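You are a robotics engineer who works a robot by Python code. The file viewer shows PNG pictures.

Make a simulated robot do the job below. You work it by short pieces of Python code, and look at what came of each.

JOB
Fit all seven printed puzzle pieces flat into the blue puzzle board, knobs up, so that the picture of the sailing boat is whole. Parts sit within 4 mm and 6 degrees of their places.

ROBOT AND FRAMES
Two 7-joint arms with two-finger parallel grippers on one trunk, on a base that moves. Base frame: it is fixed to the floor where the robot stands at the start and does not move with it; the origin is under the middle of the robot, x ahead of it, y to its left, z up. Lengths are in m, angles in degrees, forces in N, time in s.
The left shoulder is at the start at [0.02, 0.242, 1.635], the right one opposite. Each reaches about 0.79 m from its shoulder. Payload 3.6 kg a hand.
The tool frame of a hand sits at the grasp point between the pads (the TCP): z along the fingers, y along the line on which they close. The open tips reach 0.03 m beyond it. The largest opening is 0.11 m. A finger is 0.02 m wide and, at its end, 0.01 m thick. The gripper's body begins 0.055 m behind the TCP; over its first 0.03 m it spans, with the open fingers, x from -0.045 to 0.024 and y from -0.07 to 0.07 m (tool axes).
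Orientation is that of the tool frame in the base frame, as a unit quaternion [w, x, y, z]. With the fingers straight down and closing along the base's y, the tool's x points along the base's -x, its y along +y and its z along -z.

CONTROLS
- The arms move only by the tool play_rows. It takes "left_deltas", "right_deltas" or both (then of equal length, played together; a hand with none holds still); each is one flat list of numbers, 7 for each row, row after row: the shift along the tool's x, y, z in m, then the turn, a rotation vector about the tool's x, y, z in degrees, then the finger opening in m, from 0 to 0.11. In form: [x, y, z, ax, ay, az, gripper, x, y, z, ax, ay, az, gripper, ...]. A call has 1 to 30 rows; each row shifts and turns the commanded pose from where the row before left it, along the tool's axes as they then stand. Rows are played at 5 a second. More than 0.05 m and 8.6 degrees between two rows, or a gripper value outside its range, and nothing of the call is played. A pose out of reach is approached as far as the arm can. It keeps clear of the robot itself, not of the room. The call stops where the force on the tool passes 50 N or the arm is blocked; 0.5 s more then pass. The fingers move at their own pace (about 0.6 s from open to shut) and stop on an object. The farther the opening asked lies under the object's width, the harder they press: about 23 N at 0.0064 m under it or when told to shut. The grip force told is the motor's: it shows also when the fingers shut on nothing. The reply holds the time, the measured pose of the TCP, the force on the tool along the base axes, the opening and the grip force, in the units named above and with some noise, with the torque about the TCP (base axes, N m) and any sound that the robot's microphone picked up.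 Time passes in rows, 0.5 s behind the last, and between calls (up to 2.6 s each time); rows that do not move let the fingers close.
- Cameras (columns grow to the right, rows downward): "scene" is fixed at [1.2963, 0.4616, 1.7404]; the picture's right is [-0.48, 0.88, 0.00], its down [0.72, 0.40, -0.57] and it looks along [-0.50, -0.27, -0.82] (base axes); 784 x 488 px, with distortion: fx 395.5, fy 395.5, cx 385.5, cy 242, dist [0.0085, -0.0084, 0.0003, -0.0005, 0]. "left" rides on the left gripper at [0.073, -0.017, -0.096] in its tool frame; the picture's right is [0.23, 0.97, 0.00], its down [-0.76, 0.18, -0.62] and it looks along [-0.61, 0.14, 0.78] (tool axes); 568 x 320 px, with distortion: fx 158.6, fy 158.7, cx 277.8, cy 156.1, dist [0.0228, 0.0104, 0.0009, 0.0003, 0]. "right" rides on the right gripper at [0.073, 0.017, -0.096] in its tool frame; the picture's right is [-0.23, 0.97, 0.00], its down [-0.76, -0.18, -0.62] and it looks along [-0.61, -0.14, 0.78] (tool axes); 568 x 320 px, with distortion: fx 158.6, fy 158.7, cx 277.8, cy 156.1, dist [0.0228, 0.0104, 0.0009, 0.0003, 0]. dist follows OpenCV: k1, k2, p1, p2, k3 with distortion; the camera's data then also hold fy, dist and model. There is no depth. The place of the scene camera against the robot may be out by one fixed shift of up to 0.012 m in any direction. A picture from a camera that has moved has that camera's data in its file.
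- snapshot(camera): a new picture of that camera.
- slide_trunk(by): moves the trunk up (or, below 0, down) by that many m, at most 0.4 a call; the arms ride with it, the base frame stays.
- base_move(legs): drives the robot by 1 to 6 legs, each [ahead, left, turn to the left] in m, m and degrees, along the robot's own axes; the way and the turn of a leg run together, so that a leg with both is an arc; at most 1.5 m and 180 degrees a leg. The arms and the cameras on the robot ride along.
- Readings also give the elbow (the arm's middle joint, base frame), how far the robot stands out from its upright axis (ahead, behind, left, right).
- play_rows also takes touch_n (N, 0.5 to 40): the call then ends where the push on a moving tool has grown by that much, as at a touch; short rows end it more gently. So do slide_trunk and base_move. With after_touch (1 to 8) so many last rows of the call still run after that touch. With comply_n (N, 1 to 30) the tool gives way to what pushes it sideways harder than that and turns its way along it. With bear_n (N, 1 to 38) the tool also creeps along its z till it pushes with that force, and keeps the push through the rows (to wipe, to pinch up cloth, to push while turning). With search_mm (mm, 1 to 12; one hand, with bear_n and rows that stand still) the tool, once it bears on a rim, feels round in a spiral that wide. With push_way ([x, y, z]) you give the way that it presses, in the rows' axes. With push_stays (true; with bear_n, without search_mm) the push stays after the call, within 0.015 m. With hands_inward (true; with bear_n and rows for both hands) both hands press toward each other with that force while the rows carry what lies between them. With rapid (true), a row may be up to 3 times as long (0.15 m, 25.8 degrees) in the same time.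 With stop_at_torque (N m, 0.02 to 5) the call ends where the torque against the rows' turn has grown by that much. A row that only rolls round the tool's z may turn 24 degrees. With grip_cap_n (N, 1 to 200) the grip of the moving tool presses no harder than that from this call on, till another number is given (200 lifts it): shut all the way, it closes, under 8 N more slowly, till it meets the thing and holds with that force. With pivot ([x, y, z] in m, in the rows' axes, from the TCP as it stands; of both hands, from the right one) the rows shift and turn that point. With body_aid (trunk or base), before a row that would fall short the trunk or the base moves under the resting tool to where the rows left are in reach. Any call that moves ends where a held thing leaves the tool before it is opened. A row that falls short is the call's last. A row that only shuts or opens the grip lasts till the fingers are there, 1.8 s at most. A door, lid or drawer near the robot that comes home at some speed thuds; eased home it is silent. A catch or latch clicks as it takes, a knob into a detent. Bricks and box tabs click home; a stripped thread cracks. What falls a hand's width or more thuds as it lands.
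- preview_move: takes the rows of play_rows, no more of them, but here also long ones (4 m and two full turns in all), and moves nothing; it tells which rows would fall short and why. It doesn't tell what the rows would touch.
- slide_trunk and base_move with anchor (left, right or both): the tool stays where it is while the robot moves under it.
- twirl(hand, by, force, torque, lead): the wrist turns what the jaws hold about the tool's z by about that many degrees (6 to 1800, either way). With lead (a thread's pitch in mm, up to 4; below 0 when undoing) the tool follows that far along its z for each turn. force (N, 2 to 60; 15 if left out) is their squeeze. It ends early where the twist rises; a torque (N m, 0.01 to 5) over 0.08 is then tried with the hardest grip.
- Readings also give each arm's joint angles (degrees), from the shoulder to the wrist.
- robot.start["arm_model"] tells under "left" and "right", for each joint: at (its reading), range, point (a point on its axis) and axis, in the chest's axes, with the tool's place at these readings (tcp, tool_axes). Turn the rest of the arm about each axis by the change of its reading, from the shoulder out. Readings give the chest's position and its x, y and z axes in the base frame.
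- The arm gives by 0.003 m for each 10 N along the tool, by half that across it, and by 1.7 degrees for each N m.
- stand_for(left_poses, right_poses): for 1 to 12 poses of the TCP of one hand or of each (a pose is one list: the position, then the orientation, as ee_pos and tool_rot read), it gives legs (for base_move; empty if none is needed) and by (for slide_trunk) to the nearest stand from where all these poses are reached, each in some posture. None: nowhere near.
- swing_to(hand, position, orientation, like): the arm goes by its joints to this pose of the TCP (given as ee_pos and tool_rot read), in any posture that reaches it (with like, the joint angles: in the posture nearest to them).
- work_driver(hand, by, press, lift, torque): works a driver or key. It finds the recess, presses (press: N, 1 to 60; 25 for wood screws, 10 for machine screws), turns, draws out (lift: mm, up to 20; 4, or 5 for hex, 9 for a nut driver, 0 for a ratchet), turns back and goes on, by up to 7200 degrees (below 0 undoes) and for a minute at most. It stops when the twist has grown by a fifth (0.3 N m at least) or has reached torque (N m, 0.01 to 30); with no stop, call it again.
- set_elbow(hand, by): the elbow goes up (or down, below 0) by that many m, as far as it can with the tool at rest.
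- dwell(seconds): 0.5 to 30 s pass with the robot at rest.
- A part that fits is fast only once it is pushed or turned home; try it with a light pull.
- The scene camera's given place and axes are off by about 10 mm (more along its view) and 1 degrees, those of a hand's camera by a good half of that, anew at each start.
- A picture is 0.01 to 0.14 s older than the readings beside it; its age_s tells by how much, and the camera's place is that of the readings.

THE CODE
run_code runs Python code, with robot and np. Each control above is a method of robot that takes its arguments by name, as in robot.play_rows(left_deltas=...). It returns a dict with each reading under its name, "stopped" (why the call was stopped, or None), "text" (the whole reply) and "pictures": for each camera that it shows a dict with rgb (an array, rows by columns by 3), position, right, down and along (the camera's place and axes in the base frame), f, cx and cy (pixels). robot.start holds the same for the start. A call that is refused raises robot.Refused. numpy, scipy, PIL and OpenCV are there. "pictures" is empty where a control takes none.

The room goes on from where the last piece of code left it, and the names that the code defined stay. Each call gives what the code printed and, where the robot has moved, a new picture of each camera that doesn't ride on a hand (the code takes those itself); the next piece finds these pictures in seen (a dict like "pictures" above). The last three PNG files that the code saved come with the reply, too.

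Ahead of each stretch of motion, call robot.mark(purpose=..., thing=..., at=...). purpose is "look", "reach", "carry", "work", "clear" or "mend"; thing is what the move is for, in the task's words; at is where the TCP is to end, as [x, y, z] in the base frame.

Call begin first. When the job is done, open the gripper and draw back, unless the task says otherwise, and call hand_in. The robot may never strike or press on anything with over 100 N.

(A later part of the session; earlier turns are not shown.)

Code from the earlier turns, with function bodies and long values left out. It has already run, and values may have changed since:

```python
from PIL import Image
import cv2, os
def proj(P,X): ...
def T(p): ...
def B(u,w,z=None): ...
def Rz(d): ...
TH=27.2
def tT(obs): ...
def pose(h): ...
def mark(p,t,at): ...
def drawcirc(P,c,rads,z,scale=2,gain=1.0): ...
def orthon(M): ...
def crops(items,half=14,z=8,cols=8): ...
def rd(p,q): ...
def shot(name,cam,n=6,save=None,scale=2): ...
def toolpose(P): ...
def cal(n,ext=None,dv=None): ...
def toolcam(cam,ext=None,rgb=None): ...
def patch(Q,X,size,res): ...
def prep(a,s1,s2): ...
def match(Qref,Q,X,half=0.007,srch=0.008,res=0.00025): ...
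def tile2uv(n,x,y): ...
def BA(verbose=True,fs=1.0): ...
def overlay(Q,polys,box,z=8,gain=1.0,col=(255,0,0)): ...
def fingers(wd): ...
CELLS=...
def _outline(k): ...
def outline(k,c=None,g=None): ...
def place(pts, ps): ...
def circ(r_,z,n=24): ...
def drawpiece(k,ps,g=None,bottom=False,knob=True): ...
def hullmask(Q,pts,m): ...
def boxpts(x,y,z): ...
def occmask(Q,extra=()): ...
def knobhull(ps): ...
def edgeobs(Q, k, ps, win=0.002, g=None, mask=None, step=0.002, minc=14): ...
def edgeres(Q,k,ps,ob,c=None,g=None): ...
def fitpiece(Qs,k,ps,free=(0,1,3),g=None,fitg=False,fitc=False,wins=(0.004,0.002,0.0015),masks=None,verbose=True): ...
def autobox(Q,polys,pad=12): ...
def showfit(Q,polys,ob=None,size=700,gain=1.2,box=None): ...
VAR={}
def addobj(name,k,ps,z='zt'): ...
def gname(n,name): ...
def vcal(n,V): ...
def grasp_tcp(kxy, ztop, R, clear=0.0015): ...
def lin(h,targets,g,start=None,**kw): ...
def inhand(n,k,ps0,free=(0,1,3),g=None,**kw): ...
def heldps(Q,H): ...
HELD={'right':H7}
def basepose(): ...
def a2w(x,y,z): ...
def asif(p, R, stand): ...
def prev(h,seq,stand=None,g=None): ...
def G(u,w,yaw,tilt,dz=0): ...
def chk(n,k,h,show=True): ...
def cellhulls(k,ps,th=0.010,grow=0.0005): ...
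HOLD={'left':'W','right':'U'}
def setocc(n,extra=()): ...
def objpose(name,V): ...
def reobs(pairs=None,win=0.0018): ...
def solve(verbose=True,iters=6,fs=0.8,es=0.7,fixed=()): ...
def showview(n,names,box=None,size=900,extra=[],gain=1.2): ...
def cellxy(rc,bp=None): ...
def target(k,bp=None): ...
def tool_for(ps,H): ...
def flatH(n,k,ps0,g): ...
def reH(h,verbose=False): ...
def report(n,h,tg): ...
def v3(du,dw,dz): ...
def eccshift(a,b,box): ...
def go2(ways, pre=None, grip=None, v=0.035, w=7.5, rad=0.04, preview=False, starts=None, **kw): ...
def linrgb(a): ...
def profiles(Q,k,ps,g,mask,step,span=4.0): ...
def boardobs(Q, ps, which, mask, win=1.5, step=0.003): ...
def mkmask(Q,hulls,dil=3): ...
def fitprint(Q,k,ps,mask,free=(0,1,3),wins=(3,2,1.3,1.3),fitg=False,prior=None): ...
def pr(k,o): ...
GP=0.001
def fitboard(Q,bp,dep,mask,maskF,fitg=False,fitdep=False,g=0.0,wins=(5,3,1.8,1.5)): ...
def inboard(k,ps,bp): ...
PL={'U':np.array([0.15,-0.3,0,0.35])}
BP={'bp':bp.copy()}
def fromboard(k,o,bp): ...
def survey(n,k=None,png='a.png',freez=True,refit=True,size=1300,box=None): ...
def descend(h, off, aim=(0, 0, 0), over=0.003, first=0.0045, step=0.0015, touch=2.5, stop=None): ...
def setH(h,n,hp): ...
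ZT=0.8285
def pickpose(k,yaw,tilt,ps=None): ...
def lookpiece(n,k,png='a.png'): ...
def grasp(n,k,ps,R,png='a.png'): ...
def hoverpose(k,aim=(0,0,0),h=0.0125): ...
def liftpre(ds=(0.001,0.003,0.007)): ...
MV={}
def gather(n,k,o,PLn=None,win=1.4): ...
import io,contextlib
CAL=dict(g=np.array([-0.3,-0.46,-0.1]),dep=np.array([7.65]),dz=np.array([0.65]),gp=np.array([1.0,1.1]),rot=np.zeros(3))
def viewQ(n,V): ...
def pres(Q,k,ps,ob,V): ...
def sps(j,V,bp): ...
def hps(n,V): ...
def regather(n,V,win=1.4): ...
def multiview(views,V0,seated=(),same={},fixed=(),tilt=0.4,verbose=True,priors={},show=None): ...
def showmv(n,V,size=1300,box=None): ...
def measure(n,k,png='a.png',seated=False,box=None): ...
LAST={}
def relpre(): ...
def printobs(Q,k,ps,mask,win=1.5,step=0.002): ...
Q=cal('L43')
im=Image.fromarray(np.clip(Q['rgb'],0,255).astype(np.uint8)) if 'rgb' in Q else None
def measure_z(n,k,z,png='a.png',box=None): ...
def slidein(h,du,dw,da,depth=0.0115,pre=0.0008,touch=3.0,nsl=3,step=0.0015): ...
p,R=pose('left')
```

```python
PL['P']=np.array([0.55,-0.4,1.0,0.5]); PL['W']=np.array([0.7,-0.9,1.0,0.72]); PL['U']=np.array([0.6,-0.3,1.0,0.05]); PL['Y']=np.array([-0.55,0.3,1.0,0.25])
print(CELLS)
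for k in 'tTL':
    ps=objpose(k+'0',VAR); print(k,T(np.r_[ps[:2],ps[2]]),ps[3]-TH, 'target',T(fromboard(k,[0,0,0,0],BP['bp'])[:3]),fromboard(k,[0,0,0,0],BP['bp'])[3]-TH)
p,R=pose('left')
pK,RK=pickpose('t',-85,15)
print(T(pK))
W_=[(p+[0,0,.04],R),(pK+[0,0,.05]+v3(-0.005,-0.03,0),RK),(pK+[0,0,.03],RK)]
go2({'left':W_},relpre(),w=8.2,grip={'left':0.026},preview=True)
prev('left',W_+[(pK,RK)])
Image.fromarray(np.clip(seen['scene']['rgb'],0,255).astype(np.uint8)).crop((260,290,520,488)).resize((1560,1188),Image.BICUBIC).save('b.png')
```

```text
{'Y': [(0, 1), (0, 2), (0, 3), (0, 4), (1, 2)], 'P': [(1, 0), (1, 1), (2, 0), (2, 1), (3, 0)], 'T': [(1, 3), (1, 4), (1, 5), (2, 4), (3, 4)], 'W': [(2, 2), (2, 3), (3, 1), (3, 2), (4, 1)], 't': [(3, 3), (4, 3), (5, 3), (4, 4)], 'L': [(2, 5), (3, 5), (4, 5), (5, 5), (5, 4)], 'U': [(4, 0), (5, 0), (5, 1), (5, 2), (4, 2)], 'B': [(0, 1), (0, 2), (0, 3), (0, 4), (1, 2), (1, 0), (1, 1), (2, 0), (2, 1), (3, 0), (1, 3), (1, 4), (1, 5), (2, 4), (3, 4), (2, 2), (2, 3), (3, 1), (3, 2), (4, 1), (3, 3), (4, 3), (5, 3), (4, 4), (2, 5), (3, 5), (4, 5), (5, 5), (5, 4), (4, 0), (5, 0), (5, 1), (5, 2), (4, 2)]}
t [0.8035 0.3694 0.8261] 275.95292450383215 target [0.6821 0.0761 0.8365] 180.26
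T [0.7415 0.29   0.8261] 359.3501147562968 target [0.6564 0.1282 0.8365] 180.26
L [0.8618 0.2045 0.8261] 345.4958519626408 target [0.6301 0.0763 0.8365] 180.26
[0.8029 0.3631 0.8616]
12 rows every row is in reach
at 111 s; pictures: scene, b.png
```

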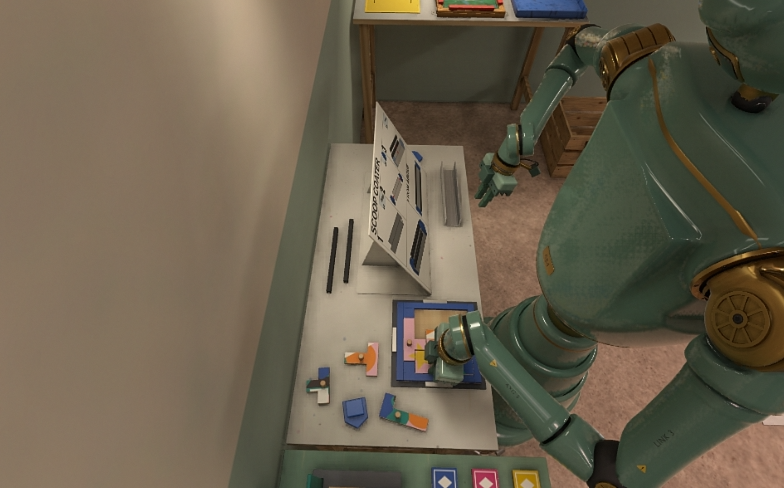

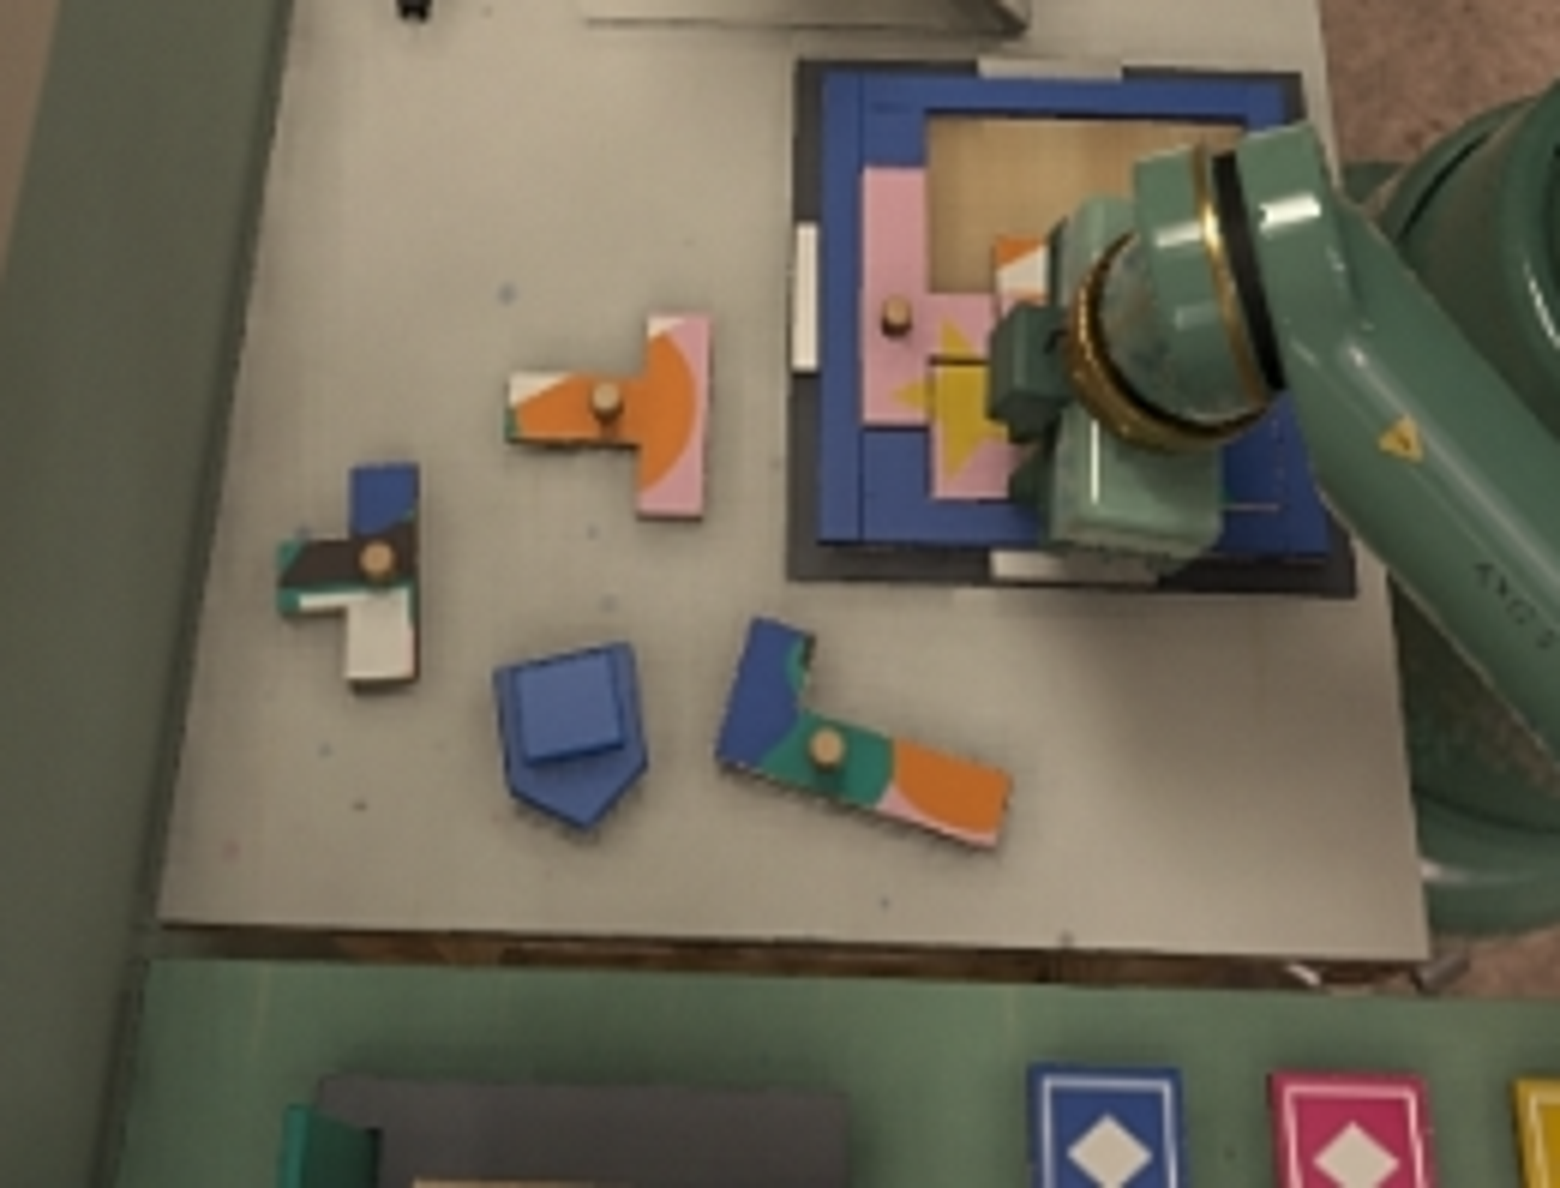

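```python
print(prev('left',W_+[(pK,RK)]))
mark('reach','small T-shaped puzzle piece (hull and white sail)',pK)
r=go2({'left':W_},relpre(),w=8.2,grip={'left':0.026}); HOLD['left']=None
ps_t=lookpiece('L45','t')
Image.fromarray(np.clip(cal('L45')['rgb'],0,255).astype(np.uint8)).resize((1420,800),Image.BICUBIC).save('b.png')
```

```text
every row is in reach
t 114.5 stopped: None
left T [0.8031 0.3615 0.8939] yaw -85.2 tilt 14.9 F [0.7, 0.0, -0.3] w 0.0253 g 0.1 elbowT [0.889 0.039 1.128] q [48.1, 11.0, -40.3, 50.0, 51.7, -84.4, 52.0]
right T [ 0.3074 -0.0199  0.908 ] yaw -75.0 tilt 15.1 F [-0.1, -0.2, 0.0] w 0.0197 g 0.1 elbowT [ 0.081 -0.231  1.202] q [-23.0, 67.9, -29.6, 136.4, 41.1, -72.6, 66.6]
base T [ 0.6021 -0.2326] -90.1 chest [0.7309, 0.6665, 1.332] out [0.623, 0.312, 0.358, 0.601]
["left joints allow a turn about the tool's z of: [230.0, -160.0]", 'stops so far: 1']
t [0.8037 0.3716 0.8275] rel 93.22 [] g 1.00 n 55 mad 0.222 sd [0.14 0.13 0.3  3.  ]
t free z [0.8036 0.3715 0.8277] rel 93.45 [] g 1.00 n 49 mad 0.199 sd [0.35 0.33 0.57 0.32 3.  ]
at 115 s; pictures: scene, a.png, b.png
```

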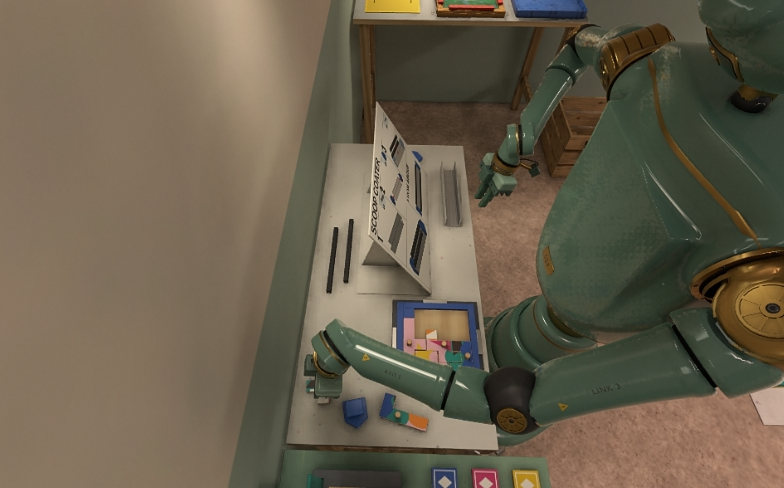

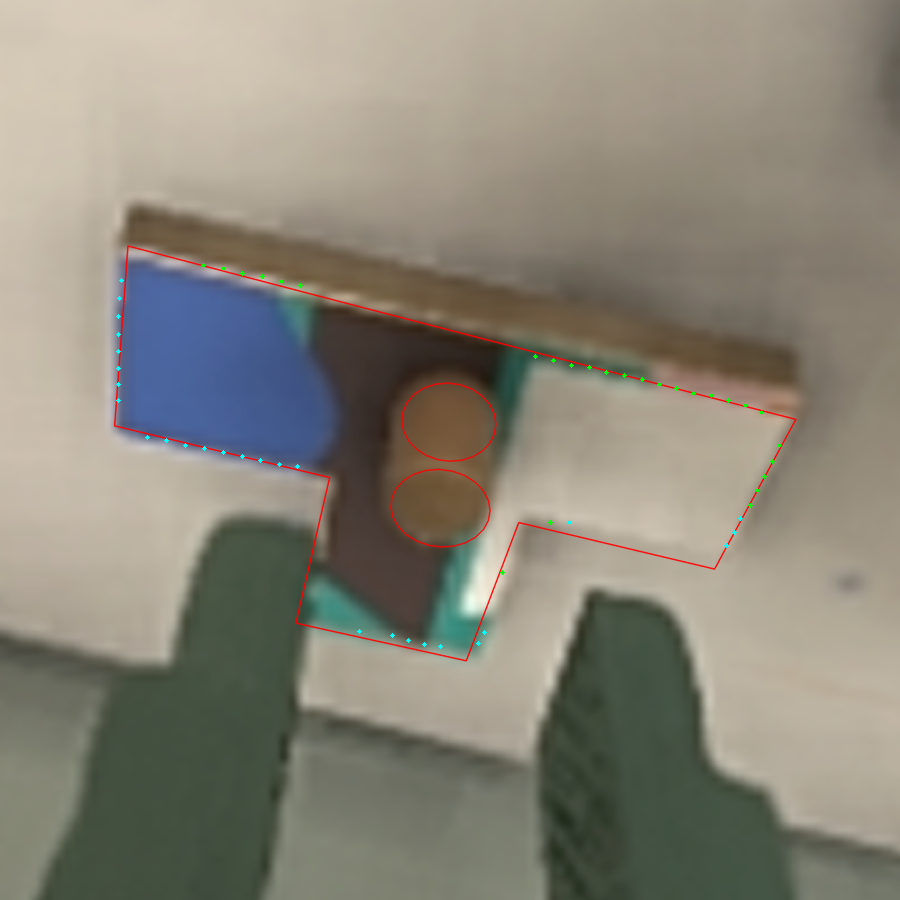

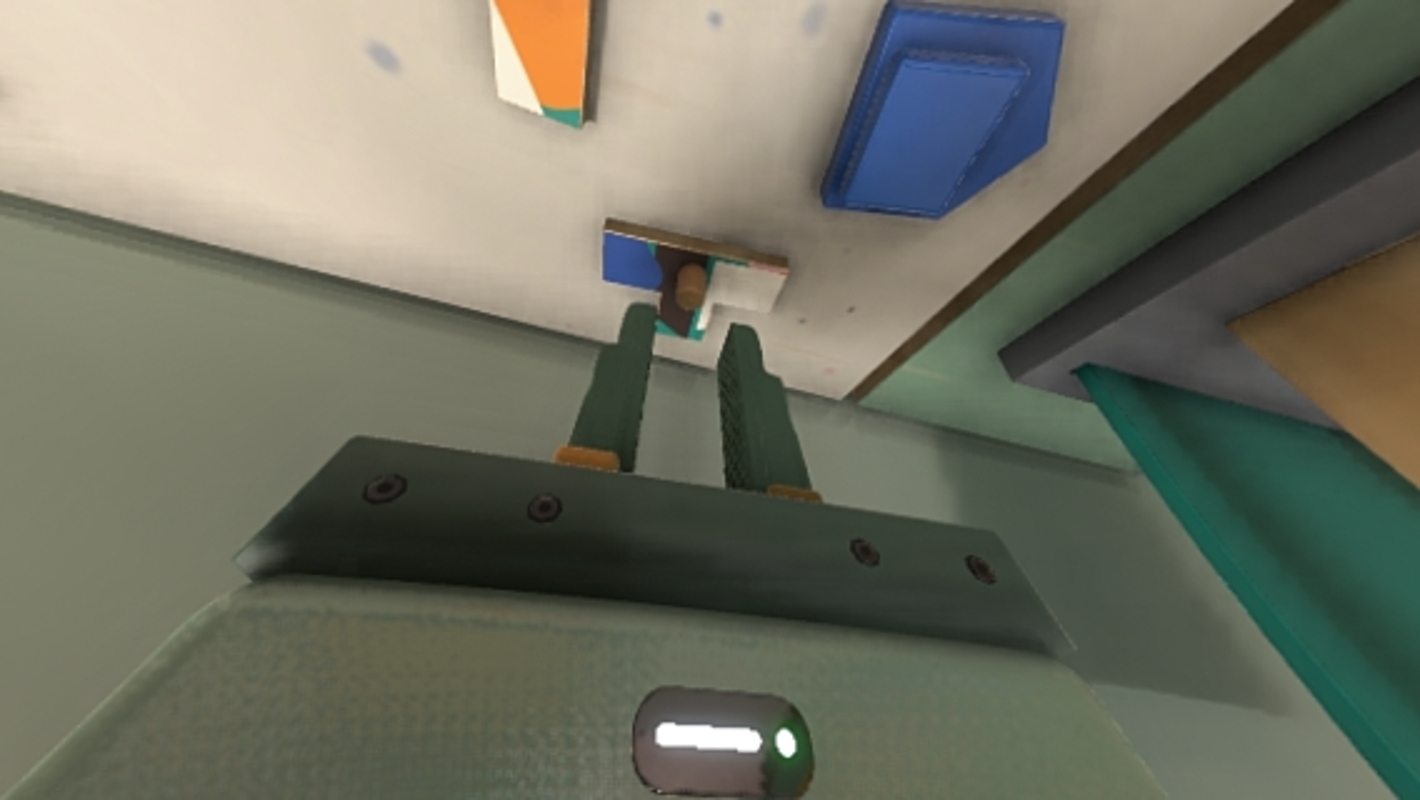

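```python
ps=ps_t.copy(); ps[:2]+=v3(0,-0.0004,0)[:2]; ps[3]=TH+180+95.0
mark('reach','small T-shaped puzzle piece (hull and white sail)',grasp_tcp(ps[:2],ZT,RK,clear=0.0015))
r=grasp('L46','t',ps,RK)
```

```text
t 116.8 stopped: None
left T [0.802  0.3656 0.86  ] yaw -84.8 tilt 15.0 F [0.3, -0.3, 3.4] w 0.0104 g 22.9 elbowT [0.865 0.052 1.136] q [50.2, 7.2, -41.8, 37.2, 48.6, -73.8, 46.1]
right T [ 0.3073 -0.0199  0.908 ] yaw -75.0 tilt 15.1 F [-0.6, 0.1, 0.1] w 0.0197 g 0.0 elbowT [ 0.081 -0.231  1.202] q [-23.0, 67.9, -29.6, 136.4, 41.1, -72.6, 66.6]
base T [ 0.6021 -0.2325] -90.1 chest [0.7308, 0.6666, 1.332] out [0.627, 0.312, 0.336, 0.601]
['left_mean force: [0.14, 0.04, 2.24]', 'right_mean force: [-0.19, 0.07, 0.33]', "left joints allow a turn about the tool's z of: [220.0, -140.0]", 'stops so far: 1']
t [0.8026 0.3704 0.827 ] rel 92.85 [0. 0.] g 1.00 n 39 mad 0.279 sd [0.19 0.15 0.27 3.  ]
t free z [0.8028 0.3715 0.8261] rel 93.59 [0. 0.] g 1.00 n 40 mad 0.140 sd [0.22 0.28 0.3  0.38 3.  ]
in hand [0.0033 0.0001 0.0345]
at 117 s; pictures: scene, a.png
```

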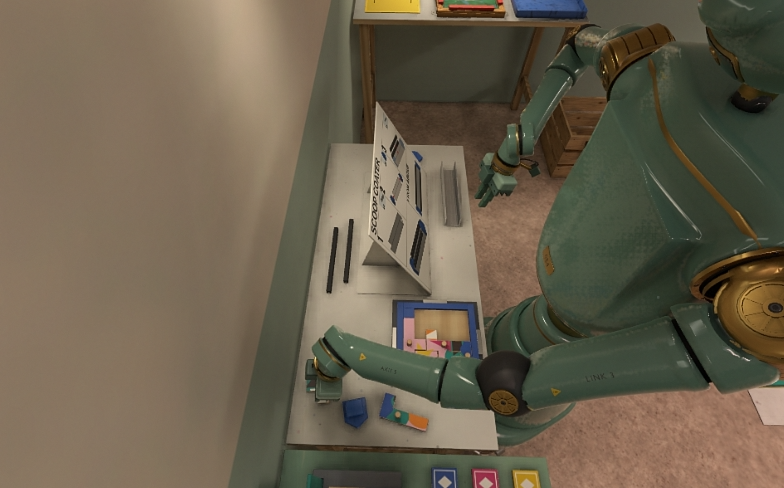

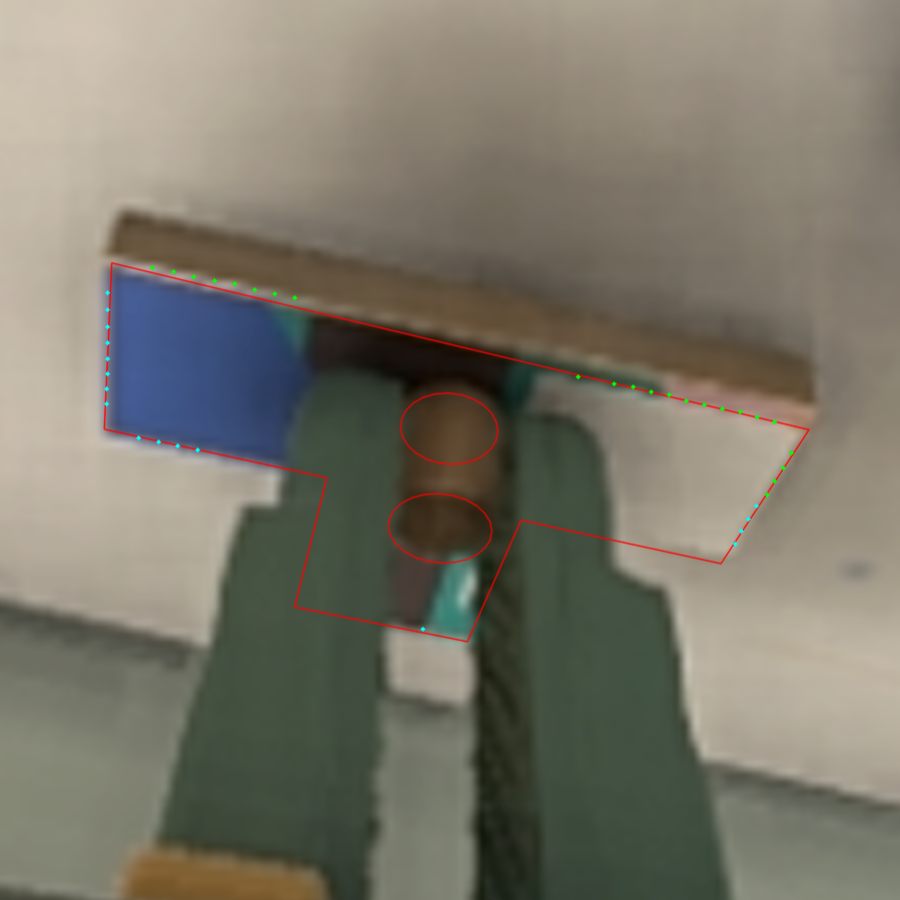

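```python
Q=cal('L46')
Image.fromarray(np.clip(Q['rgb']*1.25,0,255).astype(np.uint8)).crop((220,110,345,190)).resize((1750,1120),Image.BICUBIC).save('b.png')
```

```text
at 117 s; pictures: b.png
```

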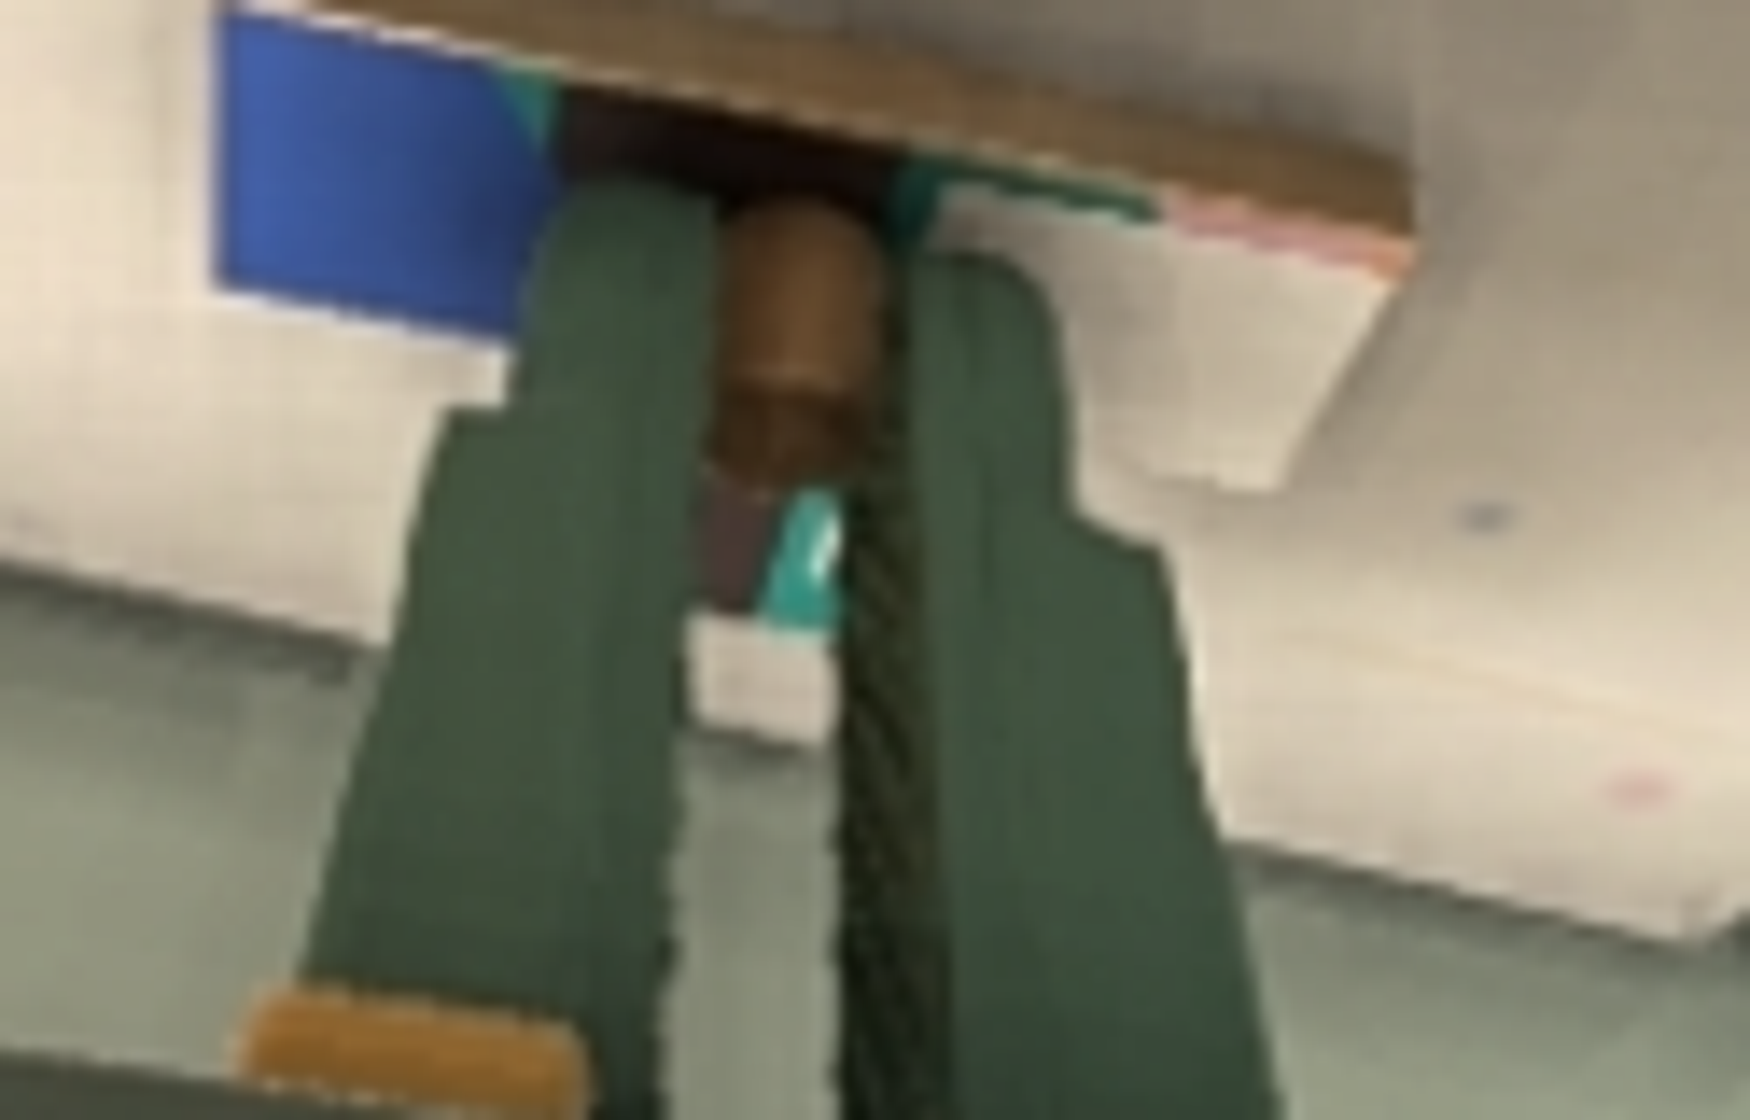

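```python
if 'printobs0' not in globals(): printobs0=printobs
o_=outline('t',g=GP); Ls=np.linalg.norm(np.roll(o_,-1,0)-o_,axis=1); iL=int(np.argmax(Ls)); print(o_*1000,iL)
def printobs(Q,k,ps,mask,win=1.5,step=0.002):
    ob=printobs0(Q,k,ps,mask,win,step)
    if k!='t': return ob
    out=[];keep=np.ones(len(ob),bool)
    for i,t,u0,m,offs,pr_,side in profiles(Q,k,ps,GP,mask,step,span=4.5):
        if i!=iL: continue
        gm=pr_**(1/2.2); a=gm[(offs>-3.2)&(offs<-2.2)].mean(0)
        if a[2]>1.3*a[0] and a[2]>1.15*a[1]: continue   # blue: usual finder
        keep&=~((ob[:,0]==i)&(np.abs(ob[:,1]-t)<1e-6))
        if not side: continue
        ref=gm[(offs>2.2)&(offs<3.4)].mean(0)
        ch=lambda c:c/c.sum(-1,keepdims=True)
        a=gm[(offs>-1.5)&(offs<-0.8)].mean(0); d=a-ref
        if np.linalg.norm(d)<0.08: continue
        al=(gm-ref)@d/(d@d); sel=np.where((offs>-1.3)&(offs<2.0))[0]
        js=sel[al[sel]>0.5]
        if not len(js) or js[-1]==sel[-1]: continue
        j=js[-1]; x=offs[j]+0.1*(al[j]-.5)/(al[j]-al[j+1]+1e-9)
        if abs(x)<max(win,1.3): out.append((i,t,*(u0+m*x),1,0))
    return np.vstack([ob[keep],np.array(out).reshape(-1,6)])
Q=cal('L46'); p0=np.r_[B(0.8028,0.3704,0.8265)[:2],0.8265,TH+180+96,0,0]
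o=fitprint(Q,'t',p0,occmask(Q,[knobhull(p0)]),wins=(2,1.3,1.3,1.3));pr('t',o)
oz=fitprint(Q,'t',o[0],occmask(Q,[knobhull(o[0])]),free=(0,1,2,3),wins=(1.3,1.3,1.3));pr('t free z',oz)
Image.fromarray(showfit(Q,drawpiece('t',oz[0],g=GP,bottom=True),oz[1],1200)).save('a.png')
```

```text
[[-11.995  -37.9851]
 [ 11.995  -37.9851]
 [ 11.995  -11.995 ]
 [ 37.9851 -11.995 ]
 [ 37.9851  11.995 ]
 [ 11.995   11.995 ]
 [ 11.995   37.9851]
 [-11.995   37.9851]] 7
t [0.8027 0.3704 0.8265] rel 95.32 [0. 0.] g 1.00 n 49 mad 0.148 sd [0.11 0.12 0.37 3.  ]
t free z [0.8027 0.3707 0.8261] rel 95.40 [0. 0.] g 1.00 n 49 mad 0.166 sd [0.18 0.34 0.39 0.37 3.  ]
at 117 s; pictures: a.png
```

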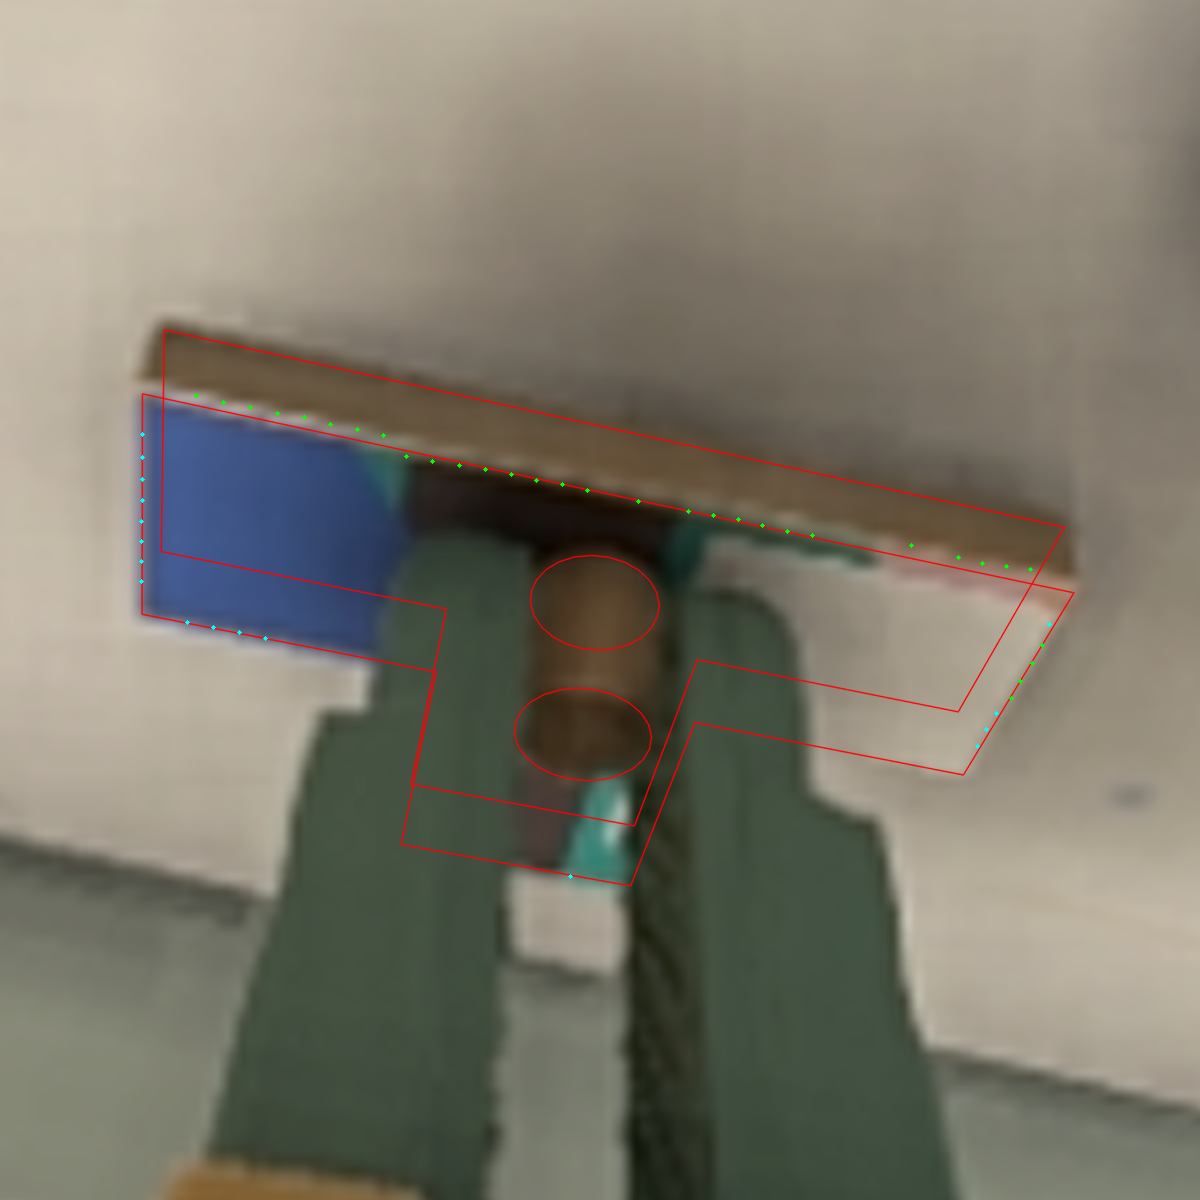

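```python
setH('left','L46',o[0]); print(HELD['left'][0])
p,R=pose('left'); ph,Rh=hoverpose('t',(-1.2,0.1,0.2),h=0.0135)
print(T(ph))
W_=[(p+[0,0,.05],R),(ph+[0,0,.035],Rh),(ph,Rh)]
go2({'left':W_},liftpre(),w=8.2,preview=True)
txt=prev('left',W_+[(ph-[0,0,0.016],Rh)]);print(txt)
```

```text
[0.0043 0.0002 0.0338]
[0.6855 0.0759 0.8838]
19 rows every row is in reach
every row is in reach
at 117 s; pictures: scene
```

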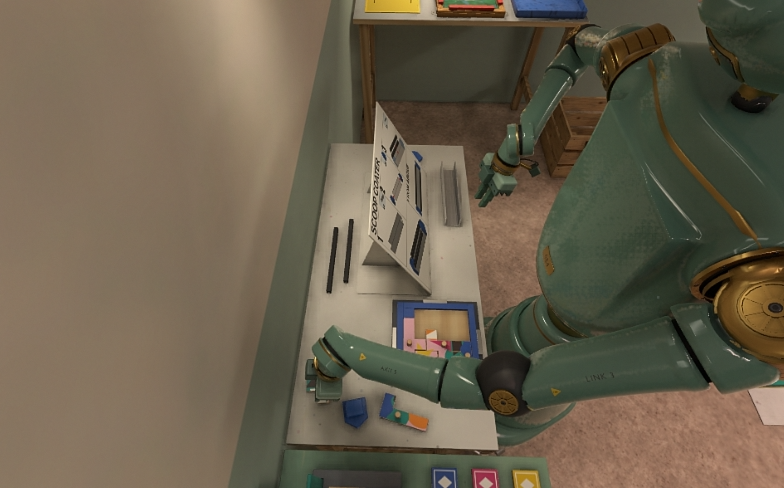

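```python
mark('carry','small T-shaped puzzle piece into the board',ph-[0,0,0.0135])
r=go2({'left':W_},liftpre(),w=8.2)
shot('L47','left',n=12)
off=measure('L47','t')
```

```text
t 121.2 stopped: None
left T [0.6864 0.0755 0.8826] yaw -179.7 tilt 15.0 F [0.8, 0.1, -0.8] w 0.0104 g 22.5 elbowT [ 0.985 -0.079  1.072] q [23.9, 30.2, -60.0, 110.3, 69.2, -96.5, 0.5]
right T [ 0.3074 -0.02    0.9081] yaw -75.0 tilt 15.1 F [-0.2, 0.0, -0.1] w 0.0197 g 0.1 elbowT [ 0.081 -0.231  1.202] q [-23.0, 67.9, -29.6, 136.5, 41.2, -72.6, 66.6]
base T [ 0.6021 -0.2325] -90.1 chest [0.731, 0.6666, 1.3316] out [0.362, 0.312, 0.449, 0.601]
["left joints allow a turn about the tool's z of: [180.0, -190.0]", 'stops so far: 1']
['held t shift in hand [-0.01 -0.44] turn 2.03 n 35 mad 0.17 | free z: dz -1.58 lean [-0.17 -0.08]']
vL47 [ 0.54  1.37  1.73 -0.17 -0.11 -0.35] +- [0.44 0.35 0.2  0.07 0.07 0.14]
sU [ 0.77 -0.25 -0.73] +- [0.28 0.26 0.2 ]
sW [ 0.58 -0.38  0.46] +- [0.22 0.22 0.18]
sY [-0.77  0.56  0.11] +- [0.24 0.21 0.17]
sP [0.45 0.72 0.07] +- [0.2  0.33 0.15]
hL47 [ 0.72 -0.42 14.29  2.61 -0.    0.  ] +- [1.47 0.82 1.64 0.35 0.15 0.15]
L47/top 26 0.19; L47/foot 21 0.08; L47/U 45 0.18; L47/W 61 0.06; L47/Y 104 0.05; L47/P 85 0.08; L47/held 34 0.16
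==> held t u,w,z,turn [ 0.72 -0.42 13.19  2.61]
at 121 s; pictures: scene, a.png
```

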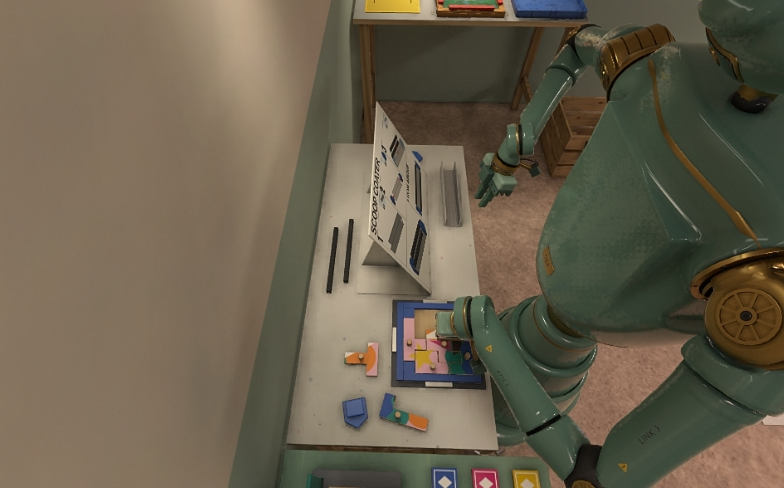

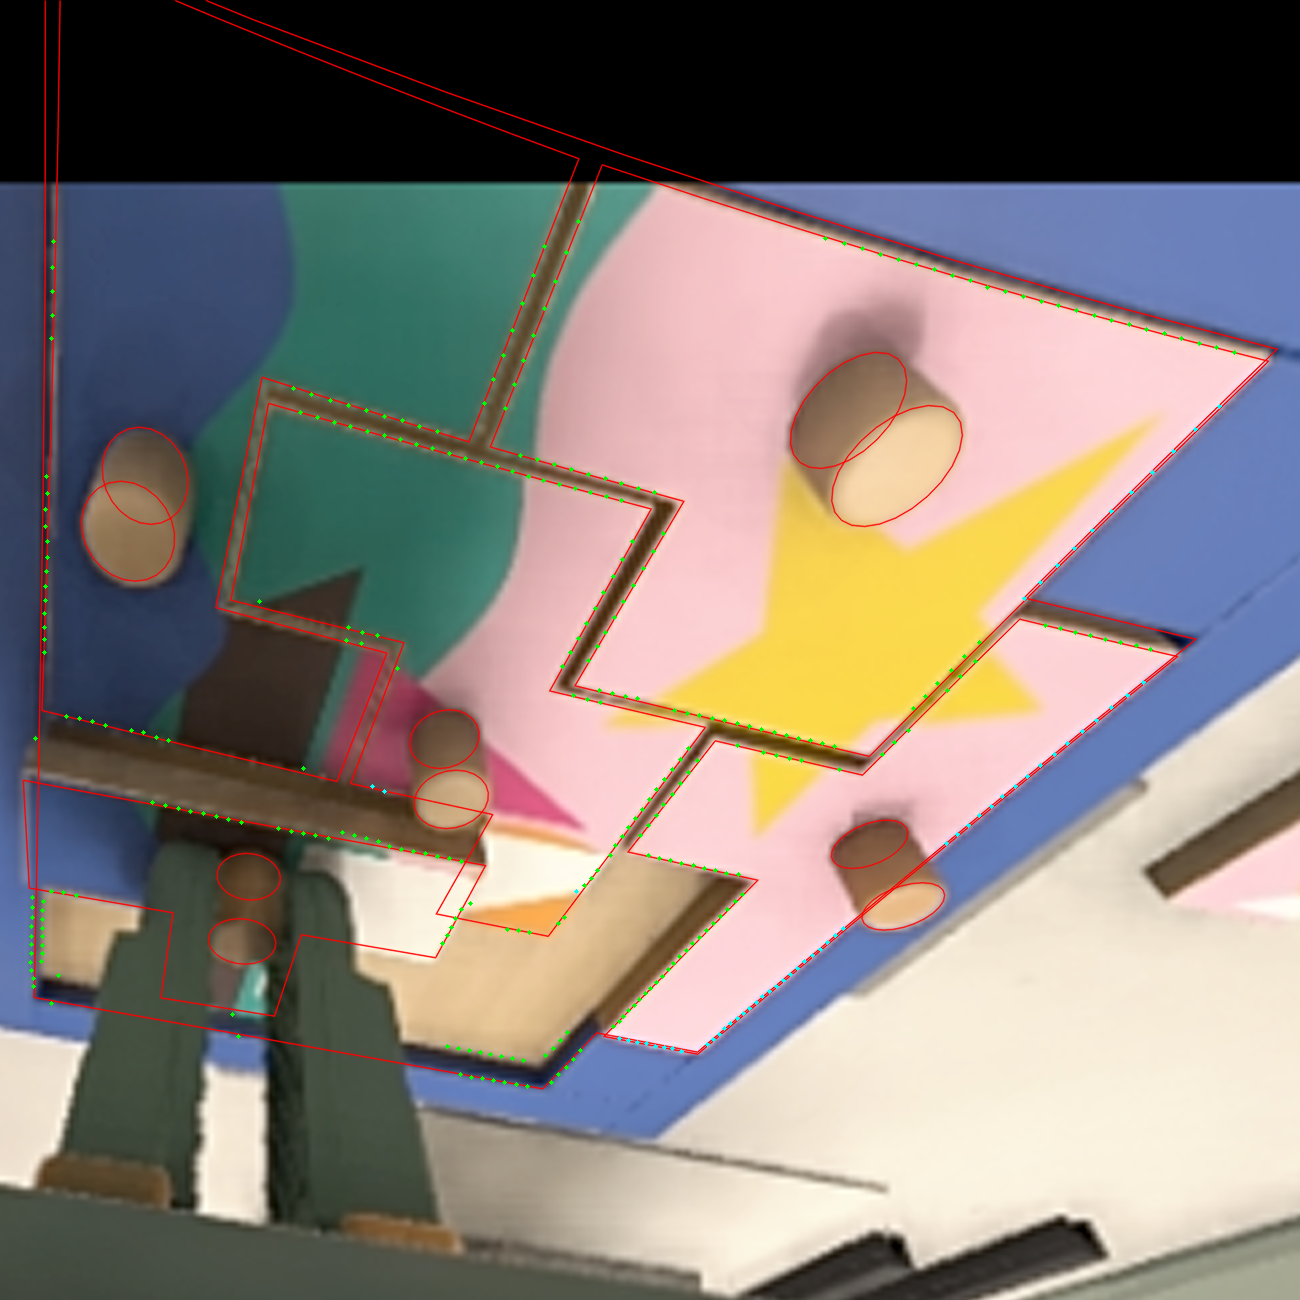

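```python
def cmpheld(n1,n2,k,box=(222,95,342,175),sc=13):
    ims=[]
    for n in (n1,n2):
        Q=cal(n); im=Image.fromarray(np.clip(255*(np.asarray(Q['rgb'],float)/255)**0.75,0,255).astype(np.uint8)).crop(box).resize(((box[2]-box[0])*sc,(box[3]-box[1])*sc),Image.BICUBIC)
        a=np.array(im)
        hp=heldps(Q,HELD['left'])
        for L in drawpiece(k,hp,g=GP,knob=False):
            uv=(proj(Q,L)+0.5-np.array(box[:2]))*sc
            cv2.polylines(a,[uv.round().astype(np.int32)],False,(255,0,0),1)
        ims.append(a)
    Image.fromarray(np.vstack(ims)).save('b.png')
cmpheld('L46','L47','t',box=(222,100,342,165))
```

```text
at 121 s; pictures: b.png
```

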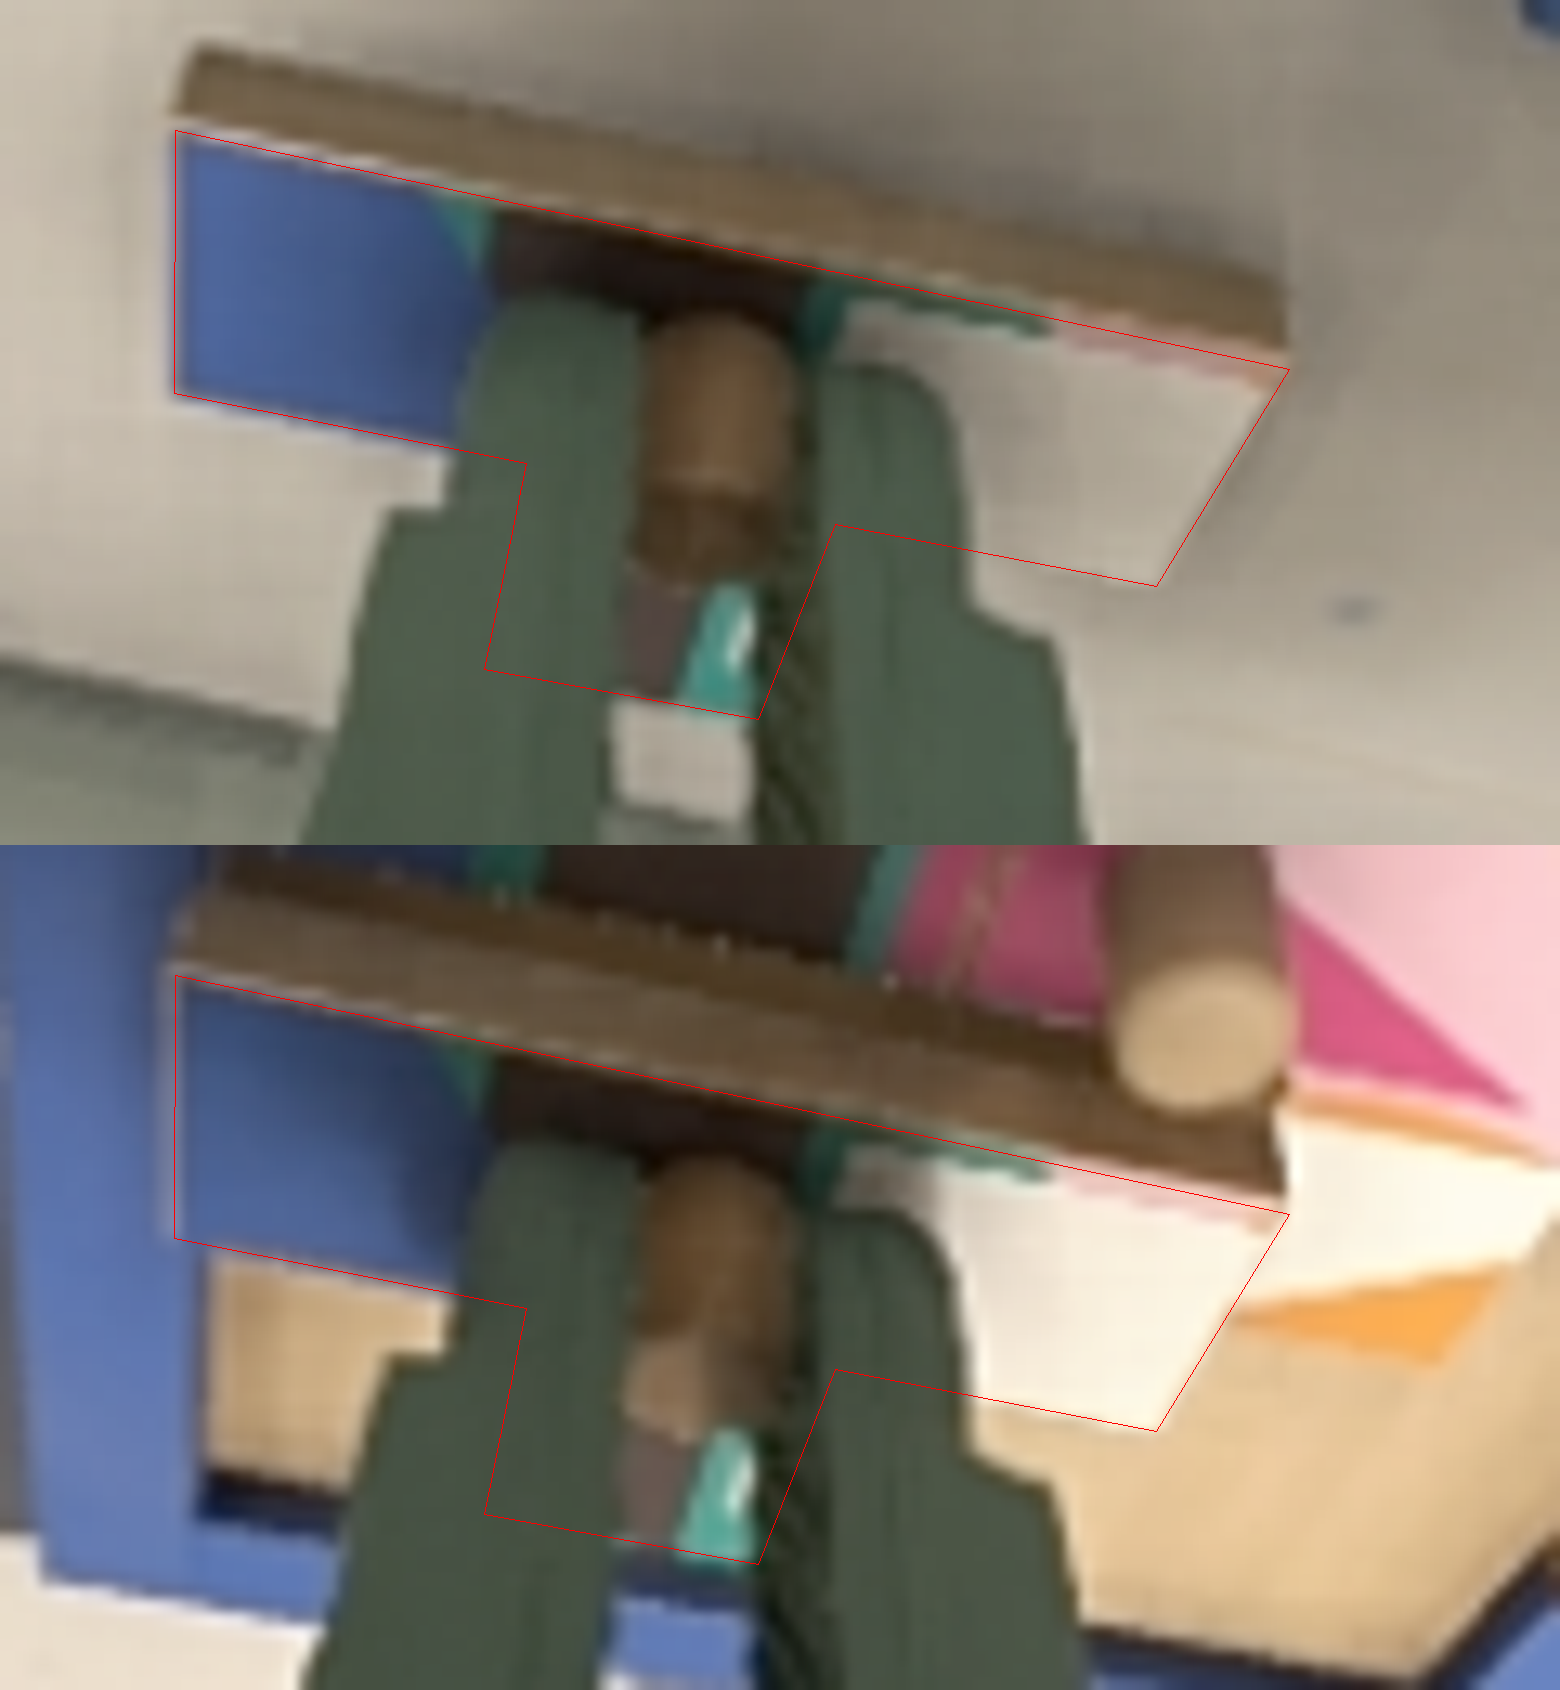

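```python
def heldobs(n,k):
    Q=cal(n); hp=heldps(Q,HELD['left']); return printobs(Q,k,hp,occmask(Q,[knobhull(hp)]),1.3)
def measure2(n,k,hob,z=None,zs=0.5,png='a.png',box=None):
    with contextlib.redirect_stdout(io.StringIO()) as f: o=survey(n,k,png=None)
    o['hp']=heldps(cal(n),HELD['left'])
    gather(n,k,o,PLn=PL); MV[n]['lean']=o['hp'][4:]
    V=dict(CAL); pri={j:(lambda V,j=j:(V['s'+j]-PL[j][[0,1,3]])/np.array([.5,.5,.5])) for j in PL}
    if z is not None: pri['z']=lambda V:(V['h'+n][2:3]-V['dz']-z)/zs
    for it in range(3):
        MV[n]['held']=hob
        V=multiview([n],V,[],fixed=list(CAL),tilt=0.25,verbose=it==2,priors=pri)
        if it<2: regather(n,V)
    if png: Image.fromarray(showmv(n,V,1300,box)).save(png)
    LAST.update(V=V,n=n); off=V['h'+n][:4].copy();off[2]-=CAL['dz'][0];print('==> held',k,'u,w,z,turn',off.round(2));return off
hob_t=heldobs('L46','t')
off=measure2('L47','t',hob_t)
off=measure2('L47','t',hob_t,z=13.2,zs=0.2,box=(200,60,400,190))
```

```text
vL47 [ 0.33  1.46  1.75 -0.16 -0.08 -0.4 ] +- [0.43 0.36 0.2  0.07 0.07 0.14]
sU [ 0.68 -0.35 -0.69] +- [0.28 0.27 0.19]
sW [ 0.52 -0.46  0.5 ] +- [0.21 0.22 0.18]
sY [-0.78  0.49  0.13] +- [0.24 0.21 0.17]
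sP [0.41 0.61 0.12] +- [0.2  0.34 0.16]
hL47 [ 1.1  -0.44 14.73  0.64  0.    0.13] +- [0.33 0.17 0.24 0.46 0.15 0.32]
L47/top 25 0.19; L47/foot 21 0.08; L47/U 45 0.19; L47/W 61 0.06; L47/Y 104 0.05; L47/P 85 0.08; L47/held 49 0.15
==> held t u,w,z,turn [ 1.1  -0.44 13.64  0.64]
vL47 [ 0.29  1.48  1.7  -0.15 -0.07 -0.4 ] +- [0.43 0.35 0.19 0.07 0.07 0.14]
sU [ 0.67 -0.35 -0.68] +- [0.28 0.27 0.19]
sW [ 0.51 -0.48  0.5 ] +- [0.21 0.22 0.17]
sY [-0.8   0.47  0.12] +- [0.24 0.21 0.17]
sP [0.38 0.59 0.11] +- [0.2  0.33 0.15]
hL47 [ 0.96 -0.44 14.57  0.67 -0.01  0.11] +- [0.33 0.17 0.23 0.44 0.15 0.28]
L47/top 25 0.19; L47/foot 21 0.09; L47/U 46 0.19; L47/W 61 0.06; L47/Y 104 0.05; L47/P 85 0.08; L47/held 49 0.16
==> held t u,w,z,turn [ 0.96 -0.44 13.47  0.67]
at 121 s; pictures: a.png
```

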